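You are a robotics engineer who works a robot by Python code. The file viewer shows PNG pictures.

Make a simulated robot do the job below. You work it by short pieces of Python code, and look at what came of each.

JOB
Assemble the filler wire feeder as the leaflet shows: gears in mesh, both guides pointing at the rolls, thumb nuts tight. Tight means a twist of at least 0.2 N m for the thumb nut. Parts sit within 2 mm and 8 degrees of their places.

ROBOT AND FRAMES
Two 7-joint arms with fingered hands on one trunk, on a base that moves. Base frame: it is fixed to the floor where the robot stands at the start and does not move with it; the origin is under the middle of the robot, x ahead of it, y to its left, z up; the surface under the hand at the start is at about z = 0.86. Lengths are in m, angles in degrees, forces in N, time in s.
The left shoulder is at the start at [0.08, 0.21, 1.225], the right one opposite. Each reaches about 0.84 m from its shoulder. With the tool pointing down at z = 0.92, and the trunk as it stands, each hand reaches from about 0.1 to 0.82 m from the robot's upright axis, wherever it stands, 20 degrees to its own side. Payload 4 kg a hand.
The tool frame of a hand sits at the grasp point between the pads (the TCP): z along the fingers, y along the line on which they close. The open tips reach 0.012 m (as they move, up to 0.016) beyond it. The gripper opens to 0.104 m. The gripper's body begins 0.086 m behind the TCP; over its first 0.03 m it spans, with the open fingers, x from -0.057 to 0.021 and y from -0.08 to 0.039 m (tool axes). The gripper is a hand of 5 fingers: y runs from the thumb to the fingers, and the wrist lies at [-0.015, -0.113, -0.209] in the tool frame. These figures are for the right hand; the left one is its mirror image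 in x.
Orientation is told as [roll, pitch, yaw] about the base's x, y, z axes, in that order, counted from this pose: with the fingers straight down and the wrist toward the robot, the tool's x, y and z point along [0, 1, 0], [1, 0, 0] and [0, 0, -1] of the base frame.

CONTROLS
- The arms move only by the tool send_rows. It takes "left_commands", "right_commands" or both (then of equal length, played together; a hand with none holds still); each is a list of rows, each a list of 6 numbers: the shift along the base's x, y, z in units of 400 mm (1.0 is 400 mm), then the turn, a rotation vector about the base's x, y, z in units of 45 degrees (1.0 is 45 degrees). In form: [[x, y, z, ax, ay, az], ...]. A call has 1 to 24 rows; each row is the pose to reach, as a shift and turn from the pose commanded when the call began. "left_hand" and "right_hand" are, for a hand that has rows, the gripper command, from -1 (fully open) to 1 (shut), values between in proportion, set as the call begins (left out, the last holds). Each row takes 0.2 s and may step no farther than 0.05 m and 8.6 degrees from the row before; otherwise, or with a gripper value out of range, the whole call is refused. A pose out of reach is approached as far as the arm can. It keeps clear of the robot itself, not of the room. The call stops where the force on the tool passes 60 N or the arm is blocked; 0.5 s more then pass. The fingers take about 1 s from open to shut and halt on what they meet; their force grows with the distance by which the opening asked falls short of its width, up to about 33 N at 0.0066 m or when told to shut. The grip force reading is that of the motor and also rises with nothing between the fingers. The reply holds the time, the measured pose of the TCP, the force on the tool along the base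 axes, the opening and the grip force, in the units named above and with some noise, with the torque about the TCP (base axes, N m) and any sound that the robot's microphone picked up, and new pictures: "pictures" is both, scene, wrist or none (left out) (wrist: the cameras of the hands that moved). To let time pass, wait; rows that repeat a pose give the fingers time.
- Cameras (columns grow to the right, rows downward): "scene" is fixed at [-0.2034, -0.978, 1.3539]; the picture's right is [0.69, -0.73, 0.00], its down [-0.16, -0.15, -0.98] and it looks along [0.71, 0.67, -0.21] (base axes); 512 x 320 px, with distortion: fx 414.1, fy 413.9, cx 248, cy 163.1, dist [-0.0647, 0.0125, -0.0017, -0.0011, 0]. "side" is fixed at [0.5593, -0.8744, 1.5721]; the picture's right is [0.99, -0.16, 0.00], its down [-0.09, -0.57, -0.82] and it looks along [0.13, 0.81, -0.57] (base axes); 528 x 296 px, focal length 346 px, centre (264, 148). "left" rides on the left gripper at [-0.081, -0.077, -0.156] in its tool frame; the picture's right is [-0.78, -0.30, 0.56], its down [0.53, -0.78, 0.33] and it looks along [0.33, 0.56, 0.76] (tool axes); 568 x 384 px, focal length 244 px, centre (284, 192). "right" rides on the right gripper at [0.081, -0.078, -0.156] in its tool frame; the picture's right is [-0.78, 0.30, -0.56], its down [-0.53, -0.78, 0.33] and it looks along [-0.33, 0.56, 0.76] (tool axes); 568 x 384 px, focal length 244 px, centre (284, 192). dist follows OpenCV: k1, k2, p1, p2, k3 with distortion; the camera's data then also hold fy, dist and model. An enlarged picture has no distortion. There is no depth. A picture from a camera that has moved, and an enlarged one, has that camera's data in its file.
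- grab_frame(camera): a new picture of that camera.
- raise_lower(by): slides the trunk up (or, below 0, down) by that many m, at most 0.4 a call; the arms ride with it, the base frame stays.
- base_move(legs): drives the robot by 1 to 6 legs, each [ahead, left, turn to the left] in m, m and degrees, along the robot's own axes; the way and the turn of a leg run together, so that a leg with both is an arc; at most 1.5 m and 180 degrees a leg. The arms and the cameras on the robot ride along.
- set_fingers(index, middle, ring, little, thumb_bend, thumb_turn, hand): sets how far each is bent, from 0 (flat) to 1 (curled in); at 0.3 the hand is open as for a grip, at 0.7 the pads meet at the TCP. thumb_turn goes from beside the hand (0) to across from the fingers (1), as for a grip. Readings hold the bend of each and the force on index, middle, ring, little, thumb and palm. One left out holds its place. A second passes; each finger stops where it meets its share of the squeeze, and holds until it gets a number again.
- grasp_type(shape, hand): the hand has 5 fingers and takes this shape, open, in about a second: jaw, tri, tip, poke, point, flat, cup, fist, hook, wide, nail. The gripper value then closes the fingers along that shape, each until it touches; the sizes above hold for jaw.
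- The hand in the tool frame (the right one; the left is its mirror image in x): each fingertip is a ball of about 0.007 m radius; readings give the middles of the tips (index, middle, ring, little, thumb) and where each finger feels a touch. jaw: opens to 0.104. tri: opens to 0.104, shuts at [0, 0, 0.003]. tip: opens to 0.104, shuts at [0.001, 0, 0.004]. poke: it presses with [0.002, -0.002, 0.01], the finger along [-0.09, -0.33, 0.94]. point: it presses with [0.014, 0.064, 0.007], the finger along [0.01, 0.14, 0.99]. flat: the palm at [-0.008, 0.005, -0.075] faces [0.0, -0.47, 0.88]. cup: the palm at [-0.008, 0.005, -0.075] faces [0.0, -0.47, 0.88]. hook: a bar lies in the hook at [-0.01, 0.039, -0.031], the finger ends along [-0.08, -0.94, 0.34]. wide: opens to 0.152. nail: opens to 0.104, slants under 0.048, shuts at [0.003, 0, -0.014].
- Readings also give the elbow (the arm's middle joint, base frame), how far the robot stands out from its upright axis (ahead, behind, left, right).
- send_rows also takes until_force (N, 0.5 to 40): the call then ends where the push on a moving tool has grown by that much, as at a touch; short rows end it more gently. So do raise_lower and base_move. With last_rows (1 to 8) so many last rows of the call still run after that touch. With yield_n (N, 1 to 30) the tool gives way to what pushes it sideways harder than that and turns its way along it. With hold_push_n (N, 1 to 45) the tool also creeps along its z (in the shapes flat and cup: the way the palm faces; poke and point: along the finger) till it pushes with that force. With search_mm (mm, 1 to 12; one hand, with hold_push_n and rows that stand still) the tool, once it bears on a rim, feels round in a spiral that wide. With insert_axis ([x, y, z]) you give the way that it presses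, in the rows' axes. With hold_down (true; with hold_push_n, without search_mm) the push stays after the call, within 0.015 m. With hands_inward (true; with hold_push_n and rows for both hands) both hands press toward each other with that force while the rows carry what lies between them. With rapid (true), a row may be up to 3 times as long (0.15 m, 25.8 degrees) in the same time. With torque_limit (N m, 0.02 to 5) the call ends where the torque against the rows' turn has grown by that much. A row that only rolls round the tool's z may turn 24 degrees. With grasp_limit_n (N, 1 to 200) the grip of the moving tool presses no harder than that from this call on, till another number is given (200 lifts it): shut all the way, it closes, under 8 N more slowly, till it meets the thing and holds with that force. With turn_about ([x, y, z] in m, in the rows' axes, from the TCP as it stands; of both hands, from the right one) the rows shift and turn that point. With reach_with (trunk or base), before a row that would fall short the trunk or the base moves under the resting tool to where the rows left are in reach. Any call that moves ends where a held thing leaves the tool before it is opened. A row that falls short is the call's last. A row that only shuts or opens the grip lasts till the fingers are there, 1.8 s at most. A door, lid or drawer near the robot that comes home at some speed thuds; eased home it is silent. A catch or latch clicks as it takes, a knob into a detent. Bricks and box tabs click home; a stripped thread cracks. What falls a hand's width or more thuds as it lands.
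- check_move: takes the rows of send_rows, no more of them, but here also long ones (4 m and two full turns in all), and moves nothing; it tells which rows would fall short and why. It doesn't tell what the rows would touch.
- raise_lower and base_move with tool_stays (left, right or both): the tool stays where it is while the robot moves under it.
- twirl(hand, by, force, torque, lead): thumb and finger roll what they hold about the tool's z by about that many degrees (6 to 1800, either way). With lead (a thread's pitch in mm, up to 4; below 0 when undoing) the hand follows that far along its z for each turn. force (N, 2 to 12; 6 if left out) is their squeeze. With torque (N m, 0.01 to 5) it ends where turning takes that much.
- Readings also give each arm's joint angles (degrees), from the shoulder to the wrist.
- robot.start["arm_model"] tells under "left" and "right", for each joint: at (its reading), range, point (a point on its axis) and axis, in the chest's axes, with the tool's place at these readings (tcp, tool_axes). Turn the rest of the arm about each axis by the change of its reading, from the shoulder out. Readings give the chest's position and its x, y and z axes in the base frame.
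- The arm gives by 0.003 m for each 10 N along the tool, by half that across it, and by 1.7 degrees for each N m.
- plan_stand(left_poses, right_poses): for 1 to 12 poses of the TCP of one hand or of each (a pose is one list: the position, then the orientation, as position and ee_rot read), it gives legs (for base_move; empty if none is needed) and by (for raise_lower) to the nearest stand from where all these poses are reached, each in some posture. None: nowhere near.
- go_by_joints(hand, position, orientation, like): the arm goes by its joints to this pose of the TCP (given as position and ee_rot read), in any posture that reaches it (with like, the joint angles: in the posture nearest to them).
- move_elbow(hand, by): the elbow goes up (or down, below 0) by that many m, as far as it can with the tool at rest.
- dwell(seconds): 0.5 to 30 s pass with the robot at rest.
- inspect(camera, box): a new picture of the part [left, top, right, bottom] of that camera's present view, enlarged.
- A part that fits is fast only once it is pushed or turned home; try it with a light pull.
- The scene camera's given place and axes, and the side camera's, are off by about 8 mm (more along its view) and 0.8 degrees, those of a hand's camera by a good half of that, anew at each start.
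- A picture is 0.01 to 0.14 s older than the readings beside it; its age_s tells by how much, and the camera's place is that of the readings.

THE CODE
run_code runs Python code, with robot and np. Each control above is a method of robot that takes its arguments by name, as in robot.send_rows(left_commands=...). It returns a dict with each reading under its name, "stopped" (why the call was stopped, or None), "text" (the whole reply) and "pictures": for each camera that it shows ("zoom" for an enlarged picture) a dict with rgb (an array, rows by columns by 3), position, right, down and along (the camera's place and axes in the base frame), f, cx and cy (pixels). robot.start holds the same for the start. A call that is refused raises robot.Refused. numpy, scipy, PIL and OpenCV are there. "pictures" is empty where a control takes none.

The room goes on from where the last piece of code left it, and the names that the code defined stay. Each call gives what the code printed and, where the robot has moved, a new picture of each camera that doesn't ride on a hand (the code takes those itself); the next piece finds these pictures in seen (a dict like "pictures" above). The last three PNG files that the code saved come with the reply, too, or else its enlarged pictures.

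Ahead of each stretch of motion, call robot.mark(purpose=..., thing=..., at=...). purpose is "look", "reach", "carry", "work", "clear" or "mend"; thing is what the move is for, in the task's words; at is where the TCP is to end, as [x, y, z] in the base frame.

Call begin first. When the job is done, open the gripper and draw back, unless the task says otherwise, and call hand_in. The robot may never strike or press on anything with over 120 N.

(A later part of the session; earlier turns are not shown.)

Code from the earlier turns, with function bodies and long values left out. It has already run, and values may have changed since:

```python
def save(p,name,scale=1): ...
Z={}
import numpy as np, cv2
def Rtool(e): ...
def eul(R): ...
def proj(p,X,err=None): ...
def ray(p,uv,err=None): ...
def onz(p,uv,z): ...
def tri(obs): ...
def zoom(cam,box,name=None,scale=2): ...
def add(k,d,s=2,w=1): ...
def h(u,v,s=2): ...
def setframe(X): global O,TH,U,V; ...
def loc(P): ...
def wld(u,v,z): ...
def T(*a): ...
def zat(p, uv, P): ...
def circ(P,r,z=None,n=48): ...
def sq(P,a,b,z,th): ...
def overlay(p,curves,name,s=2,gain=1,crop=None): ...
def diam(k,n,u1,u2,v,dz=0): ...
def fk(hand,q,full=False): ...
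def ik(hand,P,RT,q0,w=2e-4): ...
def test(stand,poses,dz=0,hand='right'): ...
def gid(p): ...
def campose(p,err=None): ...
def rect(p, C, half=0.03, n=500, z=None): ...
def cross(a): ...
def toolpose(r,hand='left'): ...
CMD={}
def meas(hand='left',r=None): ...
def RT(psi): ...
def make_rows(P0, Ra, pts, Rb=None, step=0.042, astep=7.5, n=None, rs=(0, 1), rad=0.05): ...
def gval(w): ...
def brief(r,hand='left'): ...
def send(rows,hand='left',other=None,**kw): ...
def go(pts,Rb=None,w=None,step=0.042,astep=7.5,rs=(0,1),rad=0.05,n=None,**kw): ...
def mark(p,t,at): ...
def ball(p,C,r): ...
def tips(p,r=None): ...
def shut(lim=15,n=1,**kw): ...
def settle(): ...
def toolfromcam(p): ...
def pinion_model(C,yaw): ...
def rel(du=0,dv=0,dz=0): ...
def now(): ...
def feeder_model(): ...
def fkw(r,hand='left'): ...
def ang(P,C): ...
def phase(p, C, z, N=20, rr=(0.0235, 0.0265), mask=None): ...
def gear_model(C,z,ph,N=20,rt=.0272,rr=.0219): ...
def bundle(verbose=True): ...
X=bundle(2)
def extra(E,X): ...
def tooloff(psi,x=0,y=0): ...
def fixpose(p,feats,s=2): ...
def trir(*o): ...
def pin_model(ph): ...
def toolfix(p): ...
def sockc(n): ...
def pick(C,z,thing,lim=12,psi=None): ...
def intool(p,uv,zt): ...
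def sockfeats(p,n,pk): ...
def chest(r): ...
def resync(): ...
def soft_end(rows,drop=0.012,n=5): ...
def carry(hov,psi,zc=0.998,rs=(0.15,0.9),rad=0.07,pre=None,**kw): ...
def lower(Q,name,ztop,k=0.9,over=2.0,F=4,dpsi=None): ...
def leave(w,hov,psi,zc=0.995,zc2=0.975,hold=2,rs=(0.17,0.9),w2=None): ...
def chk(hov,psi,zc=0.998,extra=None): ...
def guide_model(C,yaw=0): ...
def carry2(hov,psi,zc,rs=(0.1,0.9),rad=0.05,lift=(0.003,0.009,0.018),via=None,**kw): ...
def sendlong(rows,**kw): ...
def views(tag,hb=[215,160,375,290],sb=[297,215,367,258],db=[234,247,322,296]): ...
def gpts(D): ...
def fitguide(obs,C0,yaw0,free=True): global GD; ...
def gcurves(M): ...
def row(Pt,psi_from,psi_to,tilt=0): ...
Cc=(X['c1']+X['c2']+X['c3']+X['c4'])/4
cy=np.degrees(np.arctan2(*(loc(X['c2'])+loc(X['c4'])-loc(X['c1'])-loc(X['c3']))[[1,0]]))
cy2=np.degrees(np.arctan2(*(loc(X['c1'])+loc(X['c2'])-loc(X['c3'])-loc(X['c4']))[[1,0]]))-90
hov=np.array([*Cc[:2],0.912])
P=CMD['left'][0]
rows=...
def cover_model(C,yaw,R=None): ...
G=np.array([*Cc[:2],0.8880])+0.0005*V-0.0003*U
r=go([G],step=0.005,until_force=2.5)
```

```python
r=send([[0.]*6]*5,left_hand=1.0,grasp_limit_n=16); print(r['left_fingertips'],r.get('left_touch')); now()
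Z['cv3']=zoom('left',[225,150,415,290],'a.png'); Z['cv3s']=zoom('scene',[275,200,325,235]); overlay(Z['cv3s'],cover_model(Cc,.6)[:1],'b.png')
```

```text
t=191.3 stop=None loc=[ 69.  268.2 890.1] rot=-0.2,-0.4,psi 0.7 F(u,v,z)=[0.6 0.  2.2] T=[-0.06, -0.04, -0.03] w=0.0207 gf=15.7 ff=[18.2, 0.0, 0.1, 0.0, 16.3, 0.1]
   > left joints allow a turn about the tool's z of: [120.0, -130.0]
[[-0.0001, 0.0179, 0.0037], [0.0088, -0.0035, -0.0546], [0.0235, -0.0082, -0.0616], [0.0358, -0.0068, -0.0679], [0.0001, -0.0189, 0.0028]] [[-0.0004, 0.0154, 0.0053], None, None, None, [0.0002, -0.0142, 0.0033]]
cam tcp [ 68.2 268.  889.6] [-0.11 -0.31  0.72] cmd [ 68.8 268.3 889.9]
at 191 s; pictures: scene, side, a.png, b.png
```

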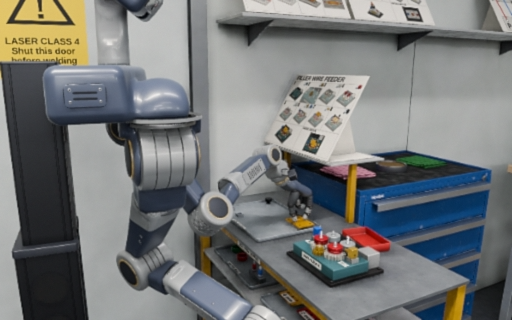

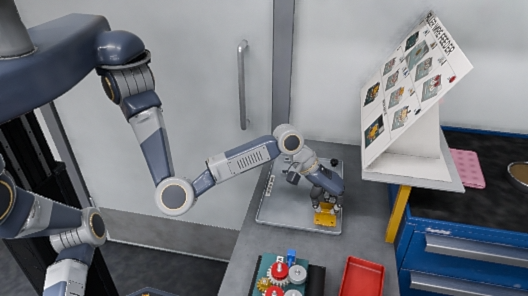

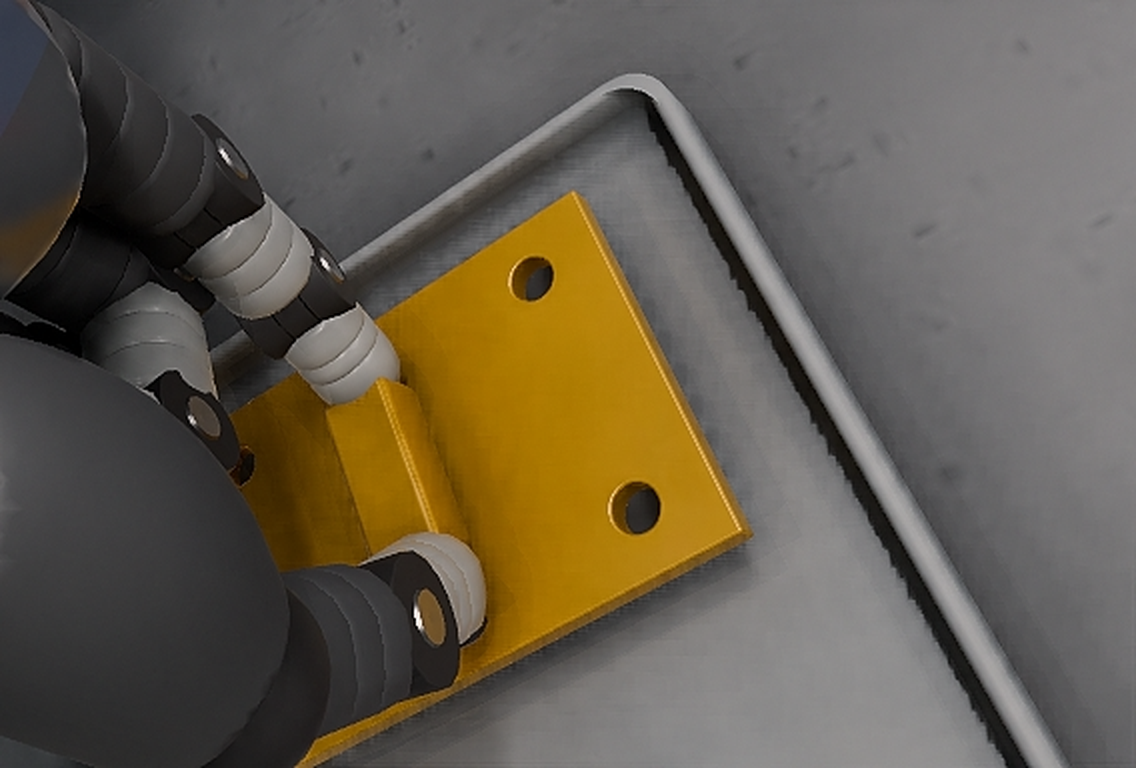

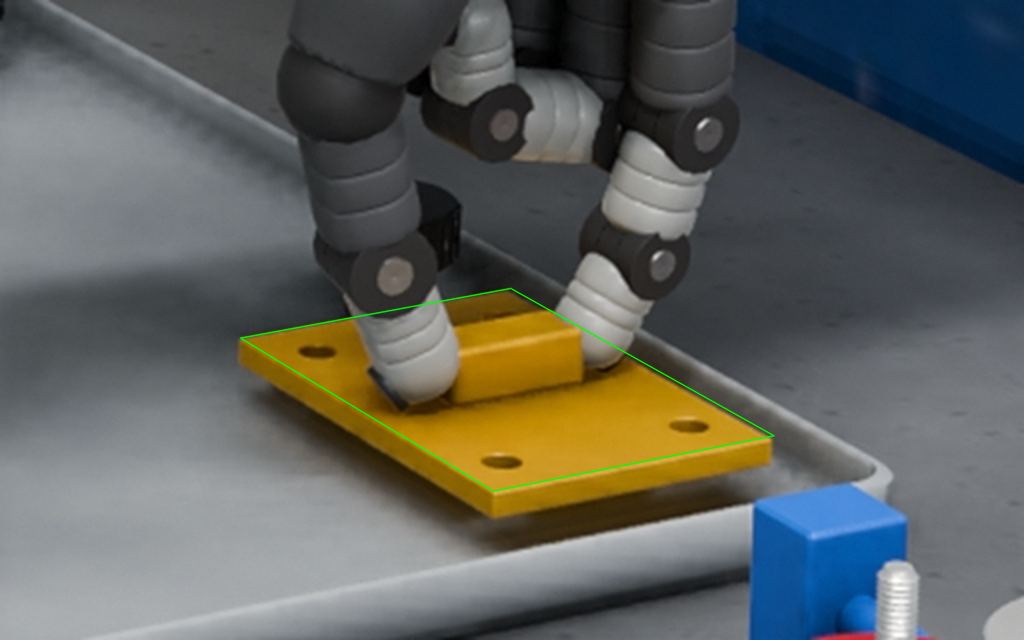

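```python
Pn,Rn=now()
hs=[onz(Z['cv3'],h(531,279),Cc[2]),onz(Z['cv3'],h(635,507),Cc[2])]; print([loc(x)*1000 for x in hs],loc(X['c4'])*1000,loc(X['c3'])*1000)
off=Cc-Pn; print('cover - tcp',off@U*1000,off@V*1000)
hov=np.array([*O[:2],0.969])+0.001*U-0.0003*V
mark('carry','cover',[*hov[:2],0.946])
P,R=CMD['left']
rows=make_rows(P+[0,0,.014],R,[[P[0],P[1],0.965],wld(.03,.15,0.99),[hov[0],hov[1],0.992],hov+[0,0,.008]],RT(0),rad=0.04,step=0.028)
rows=[[0,0,l/0.4,0,0,0] for l in (0.002,0.006,0.014)]+[list(map(float,np.array(x)+[0,0,.014/0.4,0,0,0])) for x in rows]
rows=soft_end(rows,0.008,5); print(len(rows))
r=sendlong(rows); Pn,Rn=now(); print(r['left_fingertips'])
views('k1',[225,150,415,290],[295,212,365,255],[234,247,322,296])
```

```text
cam tcp [ 68.2 268.  889.6] [-0.11 -0.31  0.72] cmd [ 68.8 268.3 889.9]
[array([ 87.9183, 239.0921, 875.9126]), array([ 49.1272, 238.4936, 875.9126])] [ 88.6683 238.5613 875.8635] [ 49.4117 238.1551 875.9361]
cover - tcp 0.47372293222428585 0.33074749895372685
23
t=196.6 stop=None loc=[  1.1  -2.5 970.2] rot=-0.2,0.4,psi -0.3 F(u,v,z)=[-0.4  0.1 -0.5] T=[-0.01, 0.01, -0.04] w=0.0207 gf=16.0 ff=[16.0, 0.0, 0.1, 0.0, 16.2, 0.0]
   > left joints allow a turn about the tool's z of: [150.0, -100.0]
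cam tcp [  0.7  -2.  968.5] [-0.2   0.36 -0.19] cmd [  1.   -0.3 969. ]
[[-0.0001, 0.0179, 0.0037], [0.0073, -0.0019, -0.0577], [0.0253, -0.0041, -0.0666], [0.0367, -0.0048, -0.0708], [0.0001, -0.0189, 0.0028]]
at 197 s; pictures: scene, side, a.png, b.png, c.png
```

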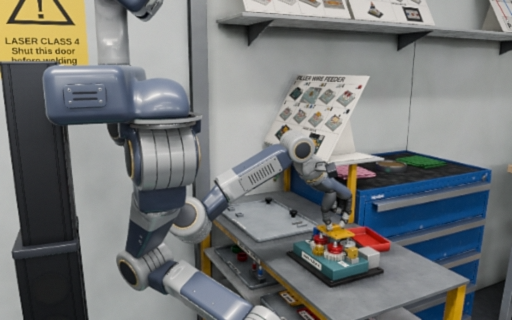

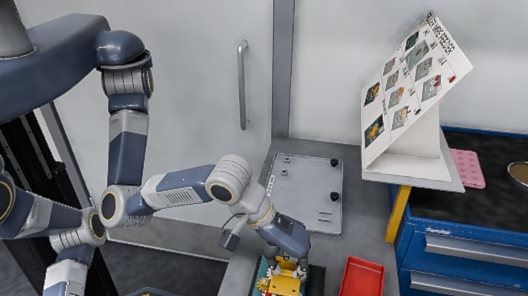

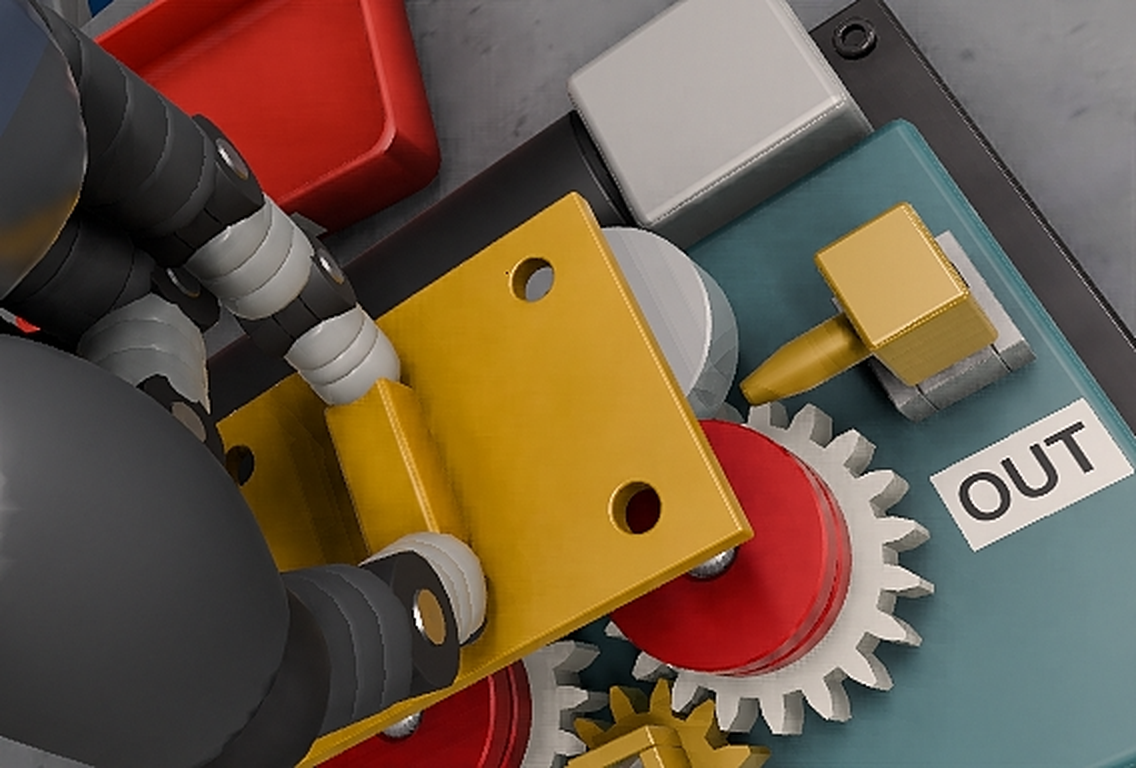

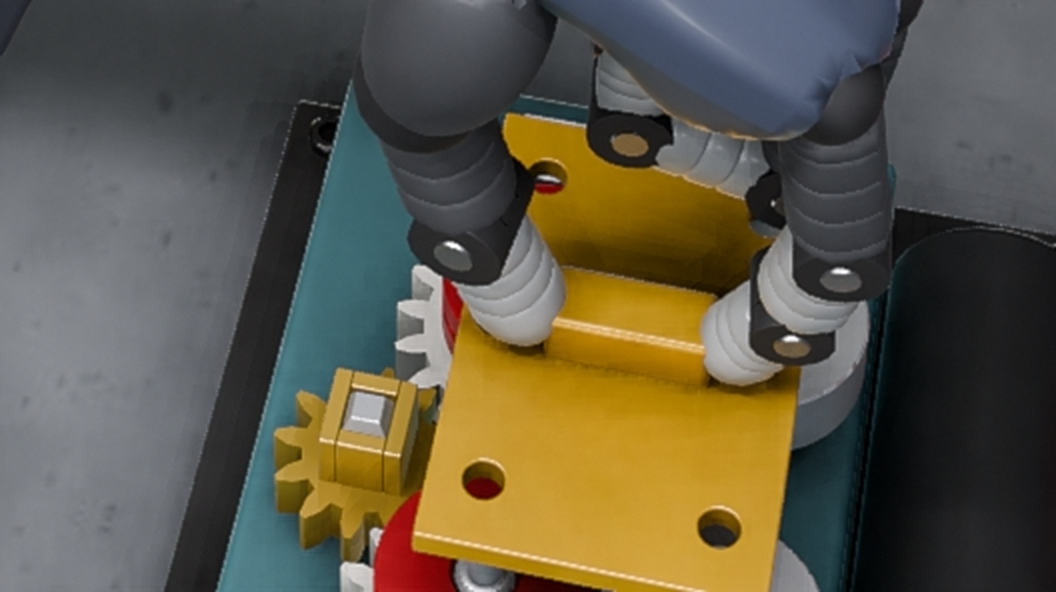

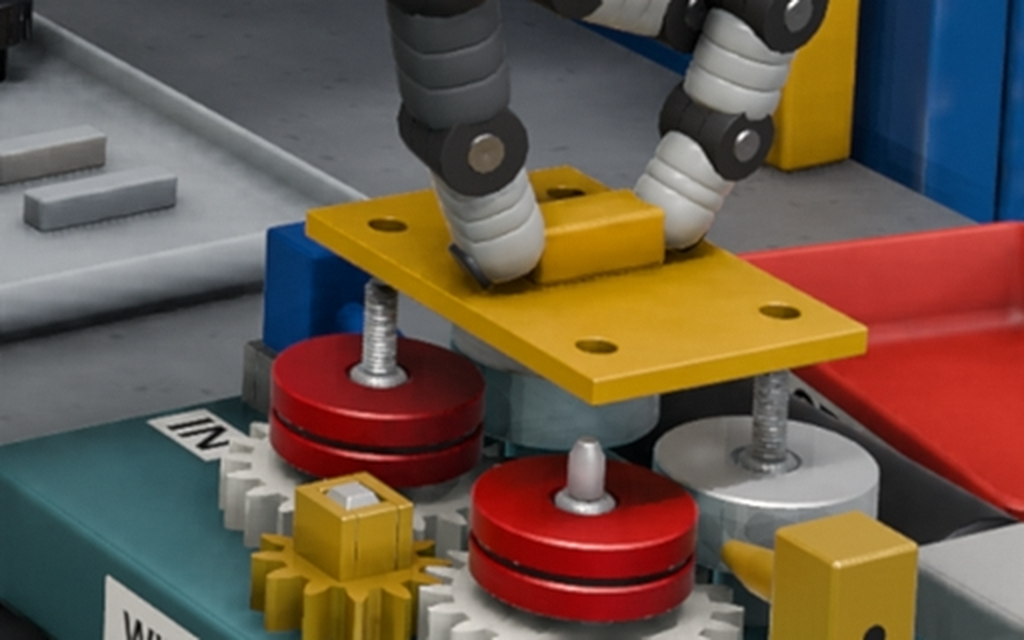

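```python
h1_=trir((Z['k1d'],(546,176)),(Z['k1s'],(387,224)))
h3_=trir((Z['k1d'],(483,479)),(Z['k1s'],(596,346)))
h4_=trir((Z['k1d'],(719,526)),(Z['k1s'],(779,311)))
for q,n in((h1_,'P1'),(h3_,'P3'),(h4_,'P4')): print(n,(loc(X[n])-loc(q))*1000)
for k in('k1d','k1s'): overlay(Z[k],[X[n] for n in('P1','P2','P3','P4')]+[np.array([*X[n][:2],h3_[2]]) for n in('P1','P2','P3','P4')],'a.png' if k=='k1d' else 'b.png')
```

```text
tri [-19.7  28.4 956.2] [array([0.1, 0.4]), array([-0.3, -0.2])]
tri [-19.7 -31.6 955.6] [array([0.2, 0.5]), array([-0.4, -0.3])]
tri [ 19.4 -31.3 954.7] [array([0.2, 0.4]), array([-0.3, -0.2])]
P1 [  0.0589   1.5852 -11.3186]
P3 [  0.348    1.66   -17.7446]
P4 [ 0.0523  1.2824 -9.4364]
at 197 s; pictures: a.png, b.png
```

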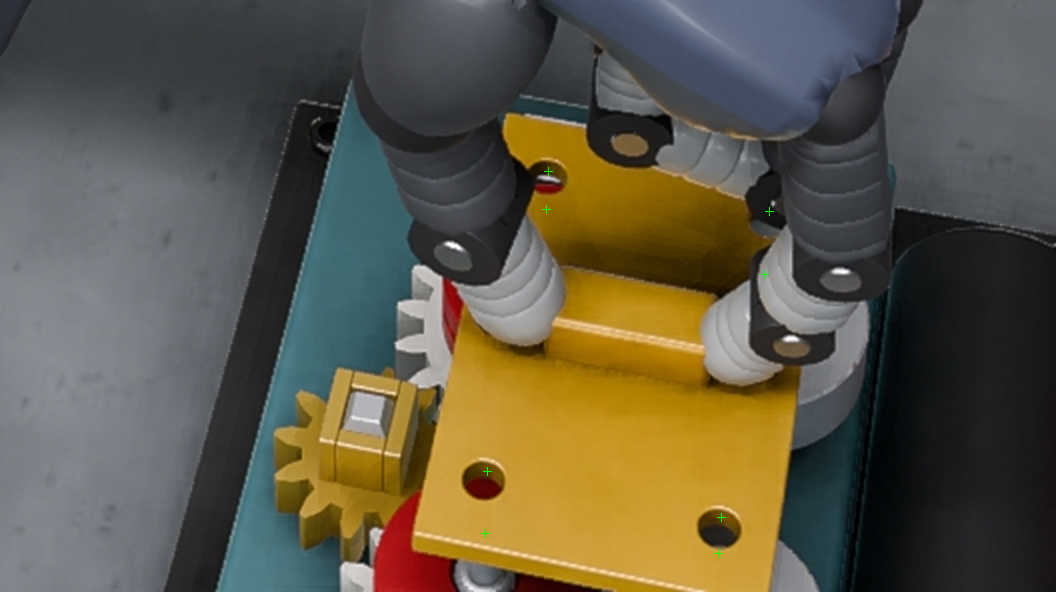

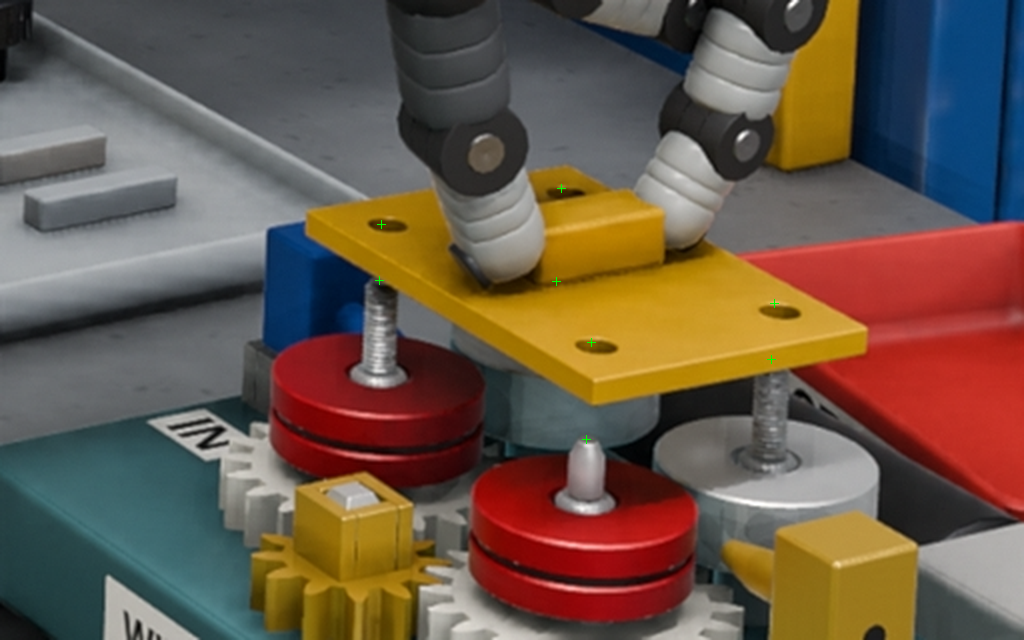

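```python
r=go([rel(0.1,0.9,-4.0)],n=4); now()
views('k2',[225,150,415,290],[295,212,365,255],[234,247,322,296])
for k in('k2d','k2s'): overlay(Z[k],[circ(X[n],.0036,h3_[2]-.004) for n in('P1','P2','P3','P4')],'b.png' if k=='k2d' else 'c.png')
```

```text
t=197.7 stop=None loc=[  0.7  -0.9 965.2] rot=-0.2,0.5,psi -0.2 F(u,v,z)=[-1.  -0.4 -0.9] T=[0.01, 0.02, -0.02] w=0.0207 gf=15.8 ff=[16.0, 0.1, 0.0, 0.0, 16.1, 0.0]
   > left joints allow a turn about the tool's z of: [150.0, -100.0]
cam tcp [  0.8  -0.7 965.8] [-0.16  0.5  -0.18] cmd [  1.1   0.6 965. ]
at 198 s; pictures: scene, side, a.png, b.png, c.png
```

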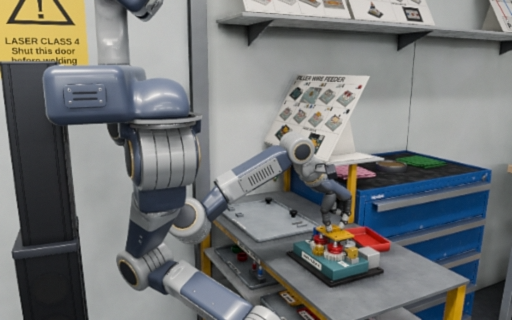

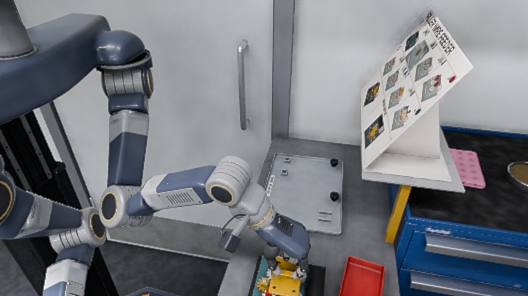

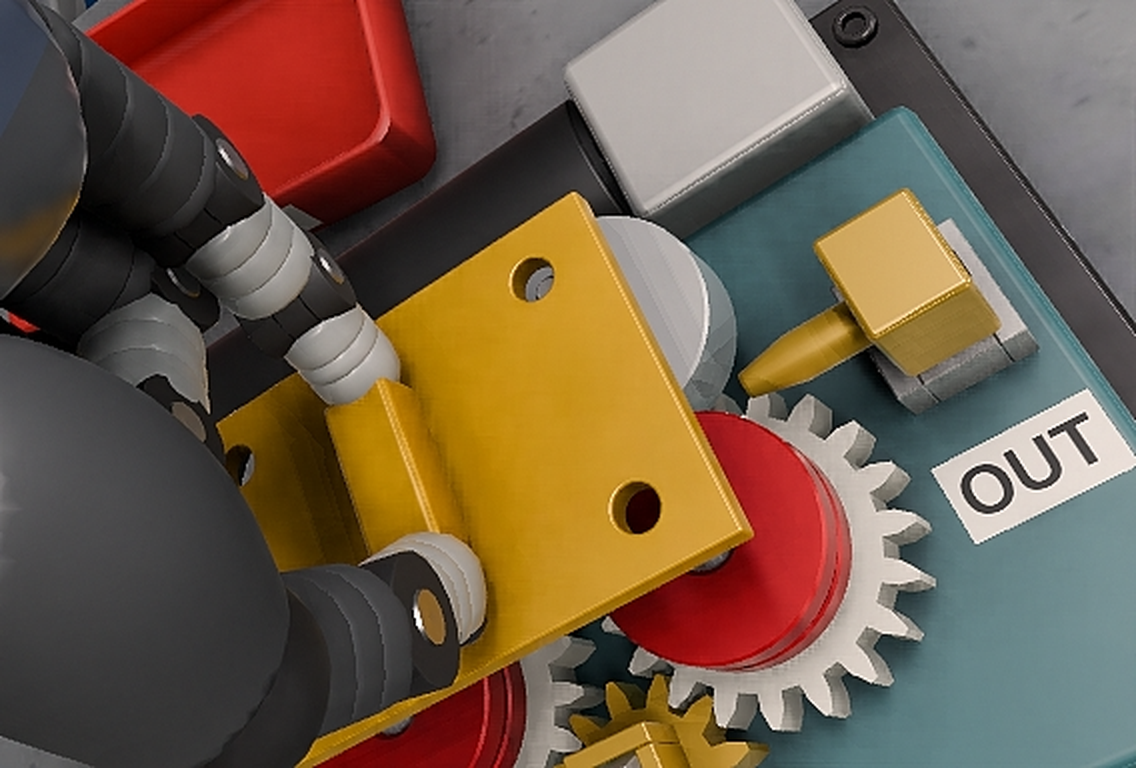

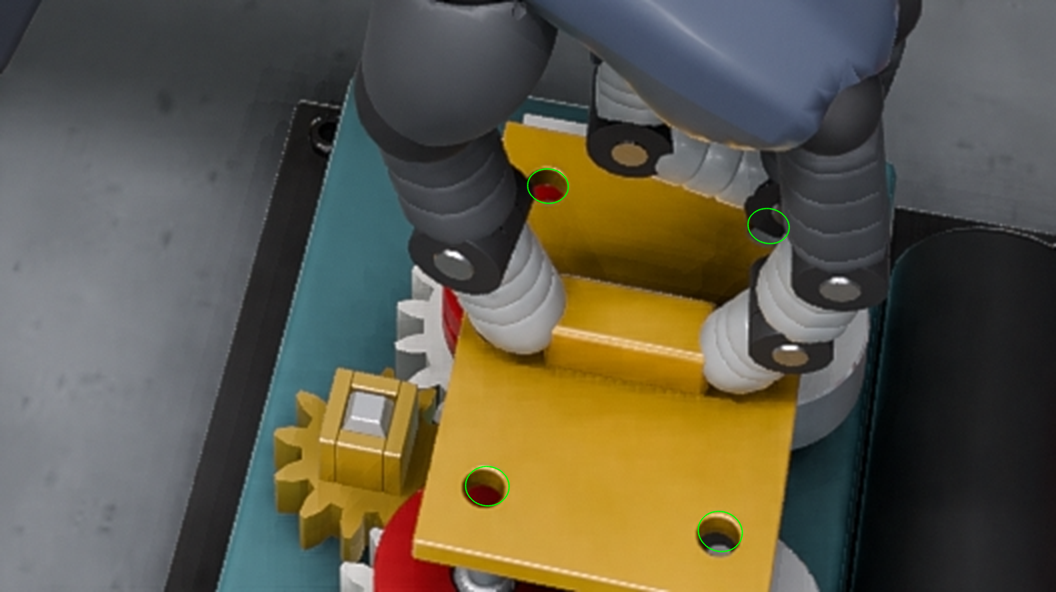

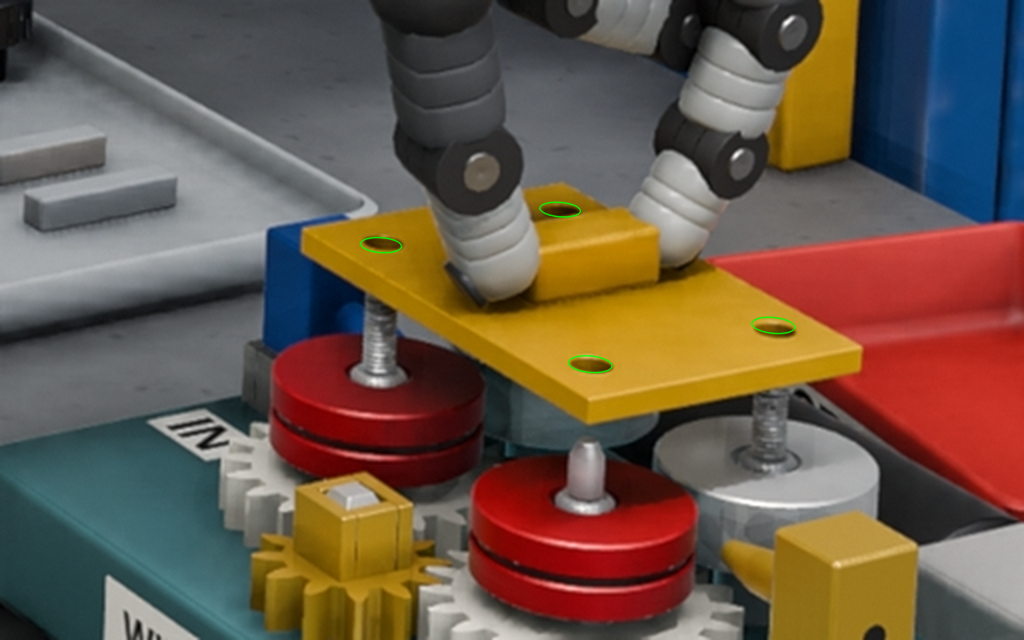

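```python
import inspect as _i
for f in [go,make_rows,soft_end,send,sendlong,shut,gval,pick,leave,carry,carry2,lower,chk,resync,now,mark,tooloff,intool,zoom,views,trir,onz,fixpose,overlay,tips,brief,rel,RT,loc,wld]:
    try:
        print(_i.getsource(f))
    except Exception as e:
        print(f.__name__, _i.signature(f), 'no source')
print(CMD['left'])
print({k:np.round(loc(v),1) for k,v in X.items() if np.shape(v)==(3,)})
```

```text
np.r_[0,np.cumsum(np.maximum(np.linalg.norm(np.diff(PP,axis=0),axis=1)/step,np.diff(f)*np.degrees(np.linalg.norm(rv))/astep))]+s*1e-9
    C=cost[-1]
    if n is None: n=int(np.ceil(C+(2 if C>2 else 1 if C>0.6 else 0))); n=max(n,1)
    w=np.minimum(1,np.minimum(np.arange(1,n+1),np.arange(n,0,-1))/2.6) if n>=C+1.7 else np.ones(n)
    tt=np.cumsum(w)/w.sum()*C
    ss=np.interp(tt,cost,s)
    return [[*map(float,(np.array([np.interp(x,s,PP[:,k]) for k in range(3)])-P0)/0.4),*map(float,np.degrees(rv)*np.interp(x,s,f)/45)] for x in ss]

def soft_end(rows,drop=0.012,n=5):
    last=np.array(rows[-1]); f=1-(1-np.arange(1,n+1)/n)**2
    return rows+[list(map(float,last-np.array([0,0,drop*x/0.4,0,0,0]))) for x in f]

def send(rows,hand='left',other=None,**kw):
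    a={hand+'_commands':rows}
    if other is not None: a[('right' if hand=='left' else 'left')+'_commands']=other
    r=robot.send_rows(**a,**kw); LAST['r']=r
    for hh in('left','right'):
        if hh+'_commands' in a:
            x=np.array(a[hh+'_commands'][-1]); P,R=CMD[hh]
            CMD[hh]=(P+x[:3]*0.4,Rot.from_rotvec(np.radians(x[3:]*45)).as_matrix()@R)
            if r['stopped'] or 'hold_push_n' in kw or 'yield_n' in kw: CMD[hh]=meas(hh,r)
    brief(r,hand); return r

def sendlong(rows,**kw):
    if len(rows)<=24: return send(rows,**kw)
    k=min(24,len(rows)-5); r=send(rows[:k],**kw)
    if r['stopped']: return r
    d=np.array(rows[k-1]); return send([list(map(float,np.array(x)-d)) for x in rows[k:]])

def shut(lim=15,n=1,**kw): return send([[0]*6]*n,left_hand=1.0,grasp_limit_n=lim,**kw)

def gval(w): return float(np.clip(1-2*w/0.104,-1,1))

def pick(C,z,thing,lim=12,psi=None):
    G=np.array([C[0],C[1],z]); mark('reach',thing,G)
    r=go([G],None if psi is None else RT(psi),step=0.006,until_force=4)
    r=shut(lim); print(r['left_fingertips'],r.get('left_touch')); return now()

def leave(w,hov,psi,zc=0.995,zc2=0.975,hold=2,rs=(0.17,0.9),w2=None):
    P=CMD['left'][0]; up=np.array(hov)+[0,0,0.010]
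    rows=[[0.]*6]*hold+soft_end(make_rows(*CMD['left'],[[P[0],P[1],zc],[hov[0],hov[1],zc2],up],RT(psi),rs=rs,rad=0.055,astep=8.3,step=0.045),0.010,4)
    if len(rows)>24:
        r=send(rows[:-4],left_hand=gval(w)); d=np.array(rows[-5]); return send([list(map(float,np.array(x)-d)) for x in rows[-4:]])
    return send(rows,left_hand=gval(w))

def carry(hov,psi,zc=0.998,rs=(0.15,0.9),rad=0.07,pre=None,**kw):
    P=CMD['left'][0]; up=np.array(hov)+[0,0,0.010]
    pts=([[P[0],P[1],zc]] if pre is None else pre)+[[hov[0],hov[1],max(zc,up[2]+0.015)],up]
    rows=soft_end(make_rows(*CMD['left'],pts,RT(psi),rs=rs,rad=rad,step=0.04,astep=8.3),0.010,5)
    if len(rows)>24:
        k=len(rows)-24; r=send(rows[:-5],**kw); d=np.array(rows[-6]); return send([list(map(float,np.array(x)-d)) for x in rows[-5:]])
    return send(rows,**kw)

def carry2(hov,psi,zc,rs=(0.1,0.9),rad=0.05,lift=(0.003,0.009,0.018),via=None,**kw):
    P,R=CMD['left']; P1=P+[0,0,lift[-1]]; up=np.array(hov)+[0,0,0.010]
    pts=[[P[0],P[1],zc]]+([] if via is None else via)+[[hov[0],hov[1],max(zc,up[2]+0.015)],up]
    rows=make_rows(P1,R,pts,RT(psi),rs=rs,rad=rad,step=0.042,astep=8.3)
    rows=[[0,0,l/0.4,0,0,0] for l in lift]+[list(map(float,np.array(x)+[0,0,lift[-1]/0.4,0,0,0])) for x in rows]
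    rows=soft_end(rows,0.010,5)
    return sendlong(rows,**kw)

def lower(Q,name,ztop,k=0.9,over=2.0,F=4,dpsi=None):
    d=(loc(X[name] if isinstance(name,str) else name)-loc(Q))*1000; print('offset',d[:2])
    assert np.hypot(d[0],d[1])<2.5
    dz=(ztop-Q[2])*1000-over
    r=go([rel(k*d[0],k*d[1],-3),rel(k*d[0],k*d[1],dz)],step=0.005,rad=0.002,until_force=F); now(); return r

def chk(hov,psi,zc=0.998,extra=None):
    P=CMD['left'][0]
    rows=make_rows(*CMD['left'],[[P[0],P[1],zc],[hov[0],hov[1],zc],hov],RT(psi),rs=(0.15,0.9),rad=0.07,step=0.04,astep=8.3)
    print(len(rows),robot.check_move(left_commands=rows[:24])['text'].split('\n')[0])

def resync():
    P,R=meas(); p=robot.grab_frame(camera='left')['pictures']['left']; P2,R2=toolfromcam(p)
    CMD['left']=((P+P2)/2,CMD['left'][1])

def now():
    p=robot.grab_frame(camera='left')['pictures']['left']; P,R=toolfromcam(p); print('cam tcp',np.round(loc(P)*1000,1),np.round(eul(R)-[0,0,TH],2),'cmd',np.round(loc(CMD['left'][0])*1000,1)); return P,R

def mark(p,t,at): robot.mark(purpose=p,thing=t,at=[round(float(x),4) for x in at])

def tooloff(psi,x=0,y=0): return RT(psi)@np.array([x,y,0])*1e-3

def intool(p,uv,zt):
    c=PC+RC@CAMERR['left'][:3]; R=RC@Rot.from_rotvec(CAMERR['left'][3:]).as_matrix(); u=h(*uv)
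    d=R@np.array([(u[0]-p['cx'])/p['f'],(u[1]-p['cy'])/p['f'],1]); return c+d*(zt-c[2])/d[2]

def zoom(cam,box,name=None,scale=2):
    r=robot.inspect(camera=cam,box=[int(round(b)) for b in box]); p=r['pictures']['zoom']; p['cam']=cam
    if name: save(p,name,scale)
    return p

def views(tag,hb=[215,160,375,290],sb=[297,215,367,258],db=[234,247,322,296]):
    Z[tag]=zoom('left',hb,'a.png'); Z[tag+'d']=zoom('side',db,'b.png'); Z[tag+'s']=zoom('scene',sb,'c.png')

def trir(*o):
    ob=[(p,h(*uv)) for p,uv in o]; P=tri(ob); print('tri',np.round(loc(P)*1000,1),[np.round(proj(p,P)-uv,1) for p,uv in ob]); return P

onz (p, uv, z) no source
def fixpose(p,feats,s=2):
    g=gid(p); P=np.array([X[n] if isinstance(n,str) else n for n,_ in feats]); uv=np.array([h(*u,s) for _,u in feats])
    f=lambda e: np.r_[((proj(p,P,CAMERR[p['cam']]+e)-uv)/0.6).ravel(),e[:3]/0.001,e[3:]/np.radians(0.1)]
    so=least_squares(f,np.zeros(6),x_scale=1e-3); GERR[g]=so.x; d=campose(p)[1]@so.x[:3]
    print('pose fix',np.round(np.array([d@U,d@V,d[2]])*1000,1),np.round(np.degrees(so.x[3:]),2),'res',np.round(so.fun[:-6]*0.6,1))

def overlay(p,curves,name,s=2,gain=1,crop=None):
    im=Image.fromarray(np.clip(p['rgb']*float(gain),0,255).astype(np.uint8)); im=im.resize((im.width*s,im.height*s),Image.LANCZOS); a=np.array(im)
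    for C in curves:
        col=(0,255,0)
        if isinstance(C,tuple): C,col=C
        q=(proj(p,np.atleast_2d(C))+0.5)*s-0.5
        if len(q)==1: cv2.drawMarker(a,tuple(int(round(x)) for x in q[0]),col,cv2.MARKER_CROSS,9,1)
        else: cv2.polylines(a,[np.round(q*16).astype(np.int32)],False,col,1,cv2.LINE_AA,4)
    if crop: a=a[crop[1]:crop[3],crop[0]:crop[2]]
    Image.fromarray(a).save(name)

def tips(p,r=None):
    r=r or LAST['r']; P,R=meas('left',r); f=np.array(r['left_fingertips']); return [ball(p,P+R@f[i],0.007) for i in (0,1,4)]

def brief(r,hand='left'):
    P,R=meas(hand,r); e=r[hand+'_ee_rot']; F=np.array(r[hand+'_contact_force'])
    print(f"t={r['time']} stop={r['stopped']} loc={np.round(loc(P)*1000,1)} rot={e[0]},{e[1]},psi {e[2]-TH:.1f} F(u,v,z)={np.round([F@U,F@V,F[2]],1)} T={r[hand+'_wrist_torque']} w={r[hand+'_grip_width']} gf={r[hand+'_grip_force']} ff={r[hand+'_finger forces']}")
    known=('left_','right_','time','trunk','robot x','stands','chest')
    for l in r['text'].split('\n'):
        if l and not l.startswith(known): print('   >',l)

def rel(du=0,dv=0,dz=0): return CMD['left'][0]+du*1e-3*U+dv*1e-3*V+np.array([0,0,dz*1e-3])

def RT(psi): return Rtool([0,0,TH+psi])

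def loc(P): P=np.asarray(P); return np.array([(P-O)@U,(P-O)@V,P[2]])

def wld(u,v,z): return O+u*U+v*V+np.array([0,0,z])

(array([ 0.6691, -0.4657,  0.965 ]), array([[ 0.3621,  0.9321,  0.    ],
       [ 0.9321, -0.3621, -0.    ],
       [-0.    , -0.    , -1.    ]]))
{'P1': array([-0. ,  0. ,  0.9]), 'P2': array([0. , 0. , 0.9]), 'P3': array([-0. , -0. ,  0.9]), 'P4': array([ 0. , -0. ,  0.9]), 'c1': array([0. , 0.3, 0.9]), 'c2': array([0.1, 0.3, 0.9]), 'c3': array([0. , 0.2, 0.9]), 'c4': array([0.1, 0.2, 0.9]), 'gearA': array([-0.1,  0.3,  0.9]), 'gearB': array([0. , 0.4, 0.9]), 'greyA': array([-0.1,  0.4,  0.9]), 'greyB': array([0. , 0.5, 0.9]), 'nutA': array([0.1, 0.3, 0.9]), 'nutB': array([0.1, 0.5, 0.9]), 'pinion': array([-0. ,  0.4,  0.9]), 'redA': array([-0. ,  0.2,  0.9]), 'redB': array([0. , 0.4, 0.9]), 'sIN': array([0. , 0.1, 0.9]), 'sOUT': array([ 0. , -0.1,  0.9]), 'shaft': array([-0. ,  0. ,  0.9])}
at 198 s; pictures: none, as the robot has not moved
```

```python
print({k:np.round(loc(v)*1000,1) for k,v in X.items() if np.shape(v)==(3,)})
now()
views('cv9',hb=[215,160,375,290],sb=[295,212,365,255],db=[234,247,322,296])
```

```text
{'P1': array([-19.7,  30. , 944.8]), 'P2': array([ 19.6,  29.9, 937.7]), 'P3': array([-19.4, -29.9, 937.8]), 'P4': array([ 19.5, -30. , 945.3]), 'c1': array([ 48.8, 298. , 875.9]), 'c2': array([ 88. , 298.5, 876. ]), 'c3': array([ 49.4, 238.2, 875.9]), 'c4': array([ 88.7, 238.6, 875.9]), 'gearA': array([-76.3, 254.9, 877. ]), 'gearB': array([ 32. , 368.3, 877.1]), 'greyA': array([-50.8, 356.6, 877.2]), 'greyB': array([  7.9, 499.8, 877.3]), 'nutA': array([ 89.8, 340.5, 885. ]), 'nutB': array([ 81.8, 503. , 885. ]), 'pinion': array([-32.9, 440.9, 885.4]), 'redA': array([ -6.5, 249.1, 877. ]), 'redB': array([ 41.1, 444.4, 877. ]),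 'sIN': array([  0.3,  74. , 910.7]), 'sOUT': array([  0.1, -74. , 910.9]), 'shaft': array([-45.9,   0.2, 922.2])}
cam tcp [  0.8  -0.7 965.8] [-0.16  0.5  -0.18] cmd [  1.1   0.6 965. ]
at 198 s; pictures: a.png, b.png, c.png
```

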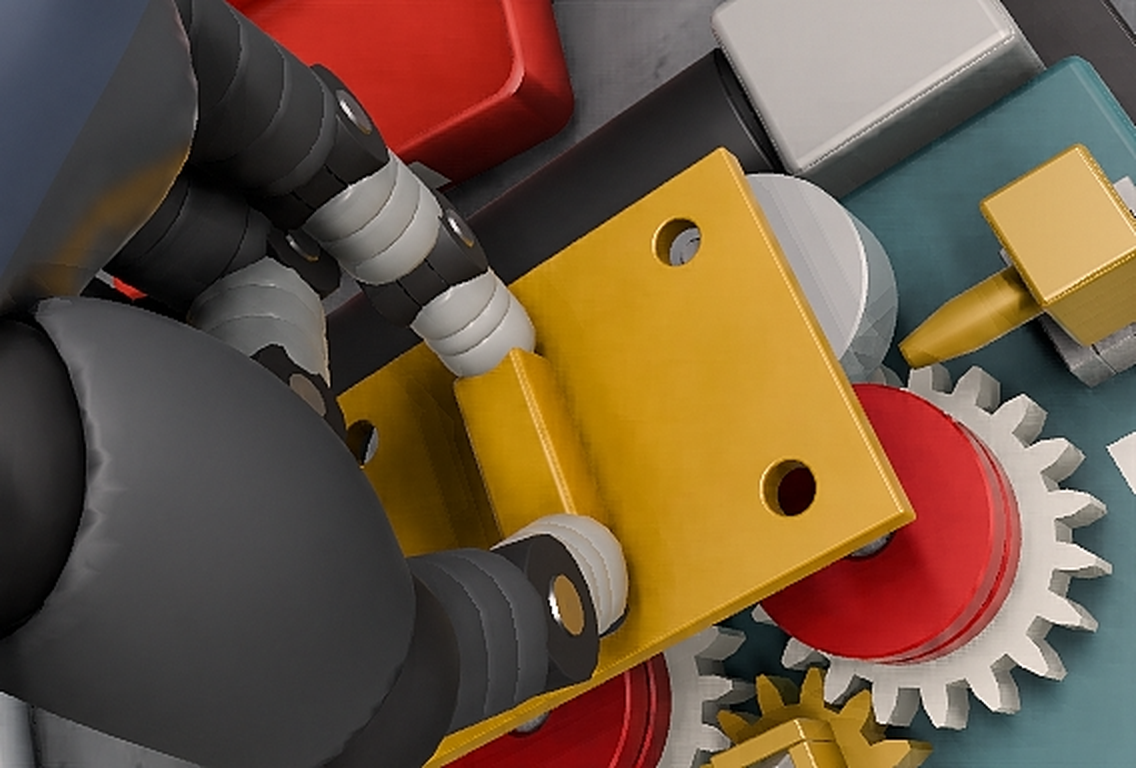

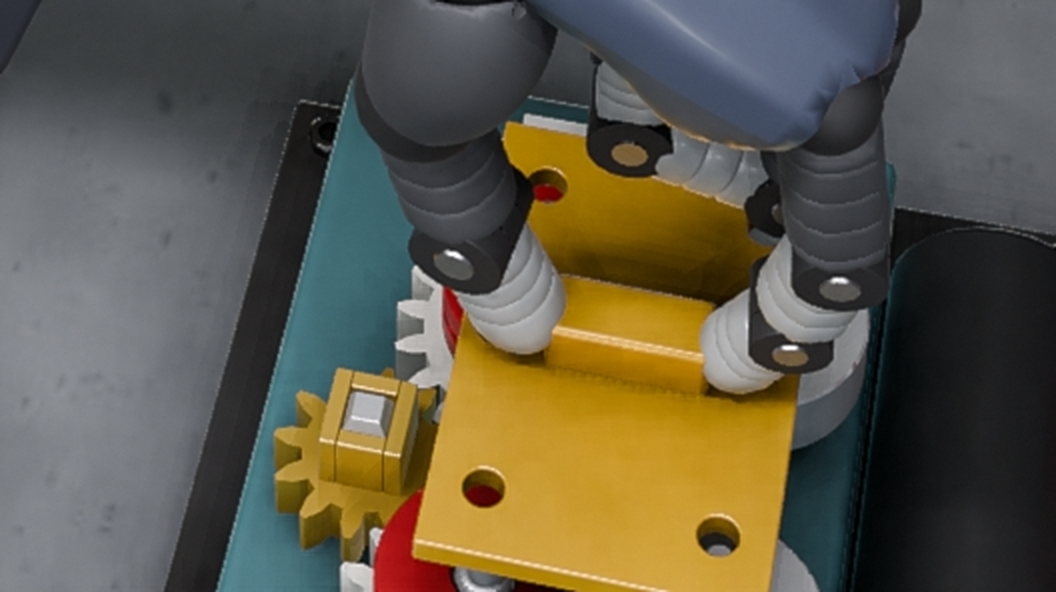

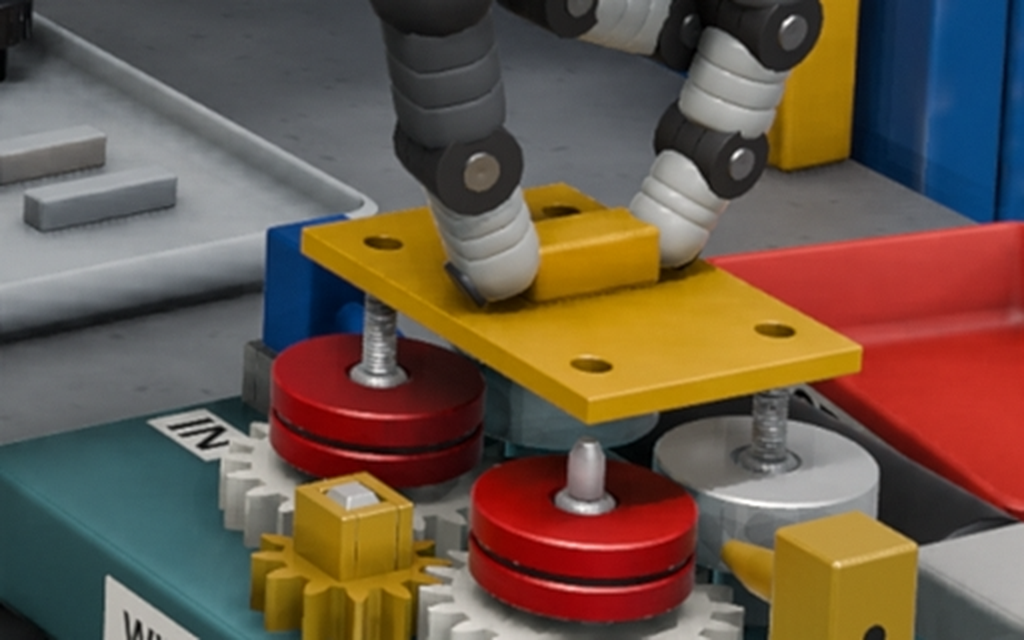

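```python
mark('carry','cover',rel(0.1,-0.2,-22))
r=go([rel(0.1,-0.2,-2),rel(0.1,-0.2,-23)],step=0.003,rad=0.001,until_force=5)
now()
views('cv10',hb=[215,160,375,290],sb=[295,212,365,255],db=[234,247,322,296])
```

```text
t=200.2 stop=stopped in row 10 (left hand): the force on the tool changed by as much as was asked; the commanded pose now lies on the row's line, as far along as the tool got loc=[  1.9  -0.5 945.9] rot=-0.3,0.0,psi -0.1 F(u,v,z)=[-0.3 -0.  -0.7] T=[-0.01, 0.01, 0.05] w=0.0213 gf=15.8 ff=[16.5, 0.0, 0.0, 0.0, 16.1, 0.0]
   > left joints allow a turn about the tool's z of: [150.0, -100.0]
   > stopped in row 10 (left hand): the force on the tool changed by as much as was asked; the commanded pose now lies on the row's line, as far along as the tool got
cam tcp [  1.8  -1.1 946.9] [-0.3   0.03 -0.13] cmd [  1.9  -0.5 945.9]
at 200 s; pictures: scene, side, a.png, b.png, c.png
```

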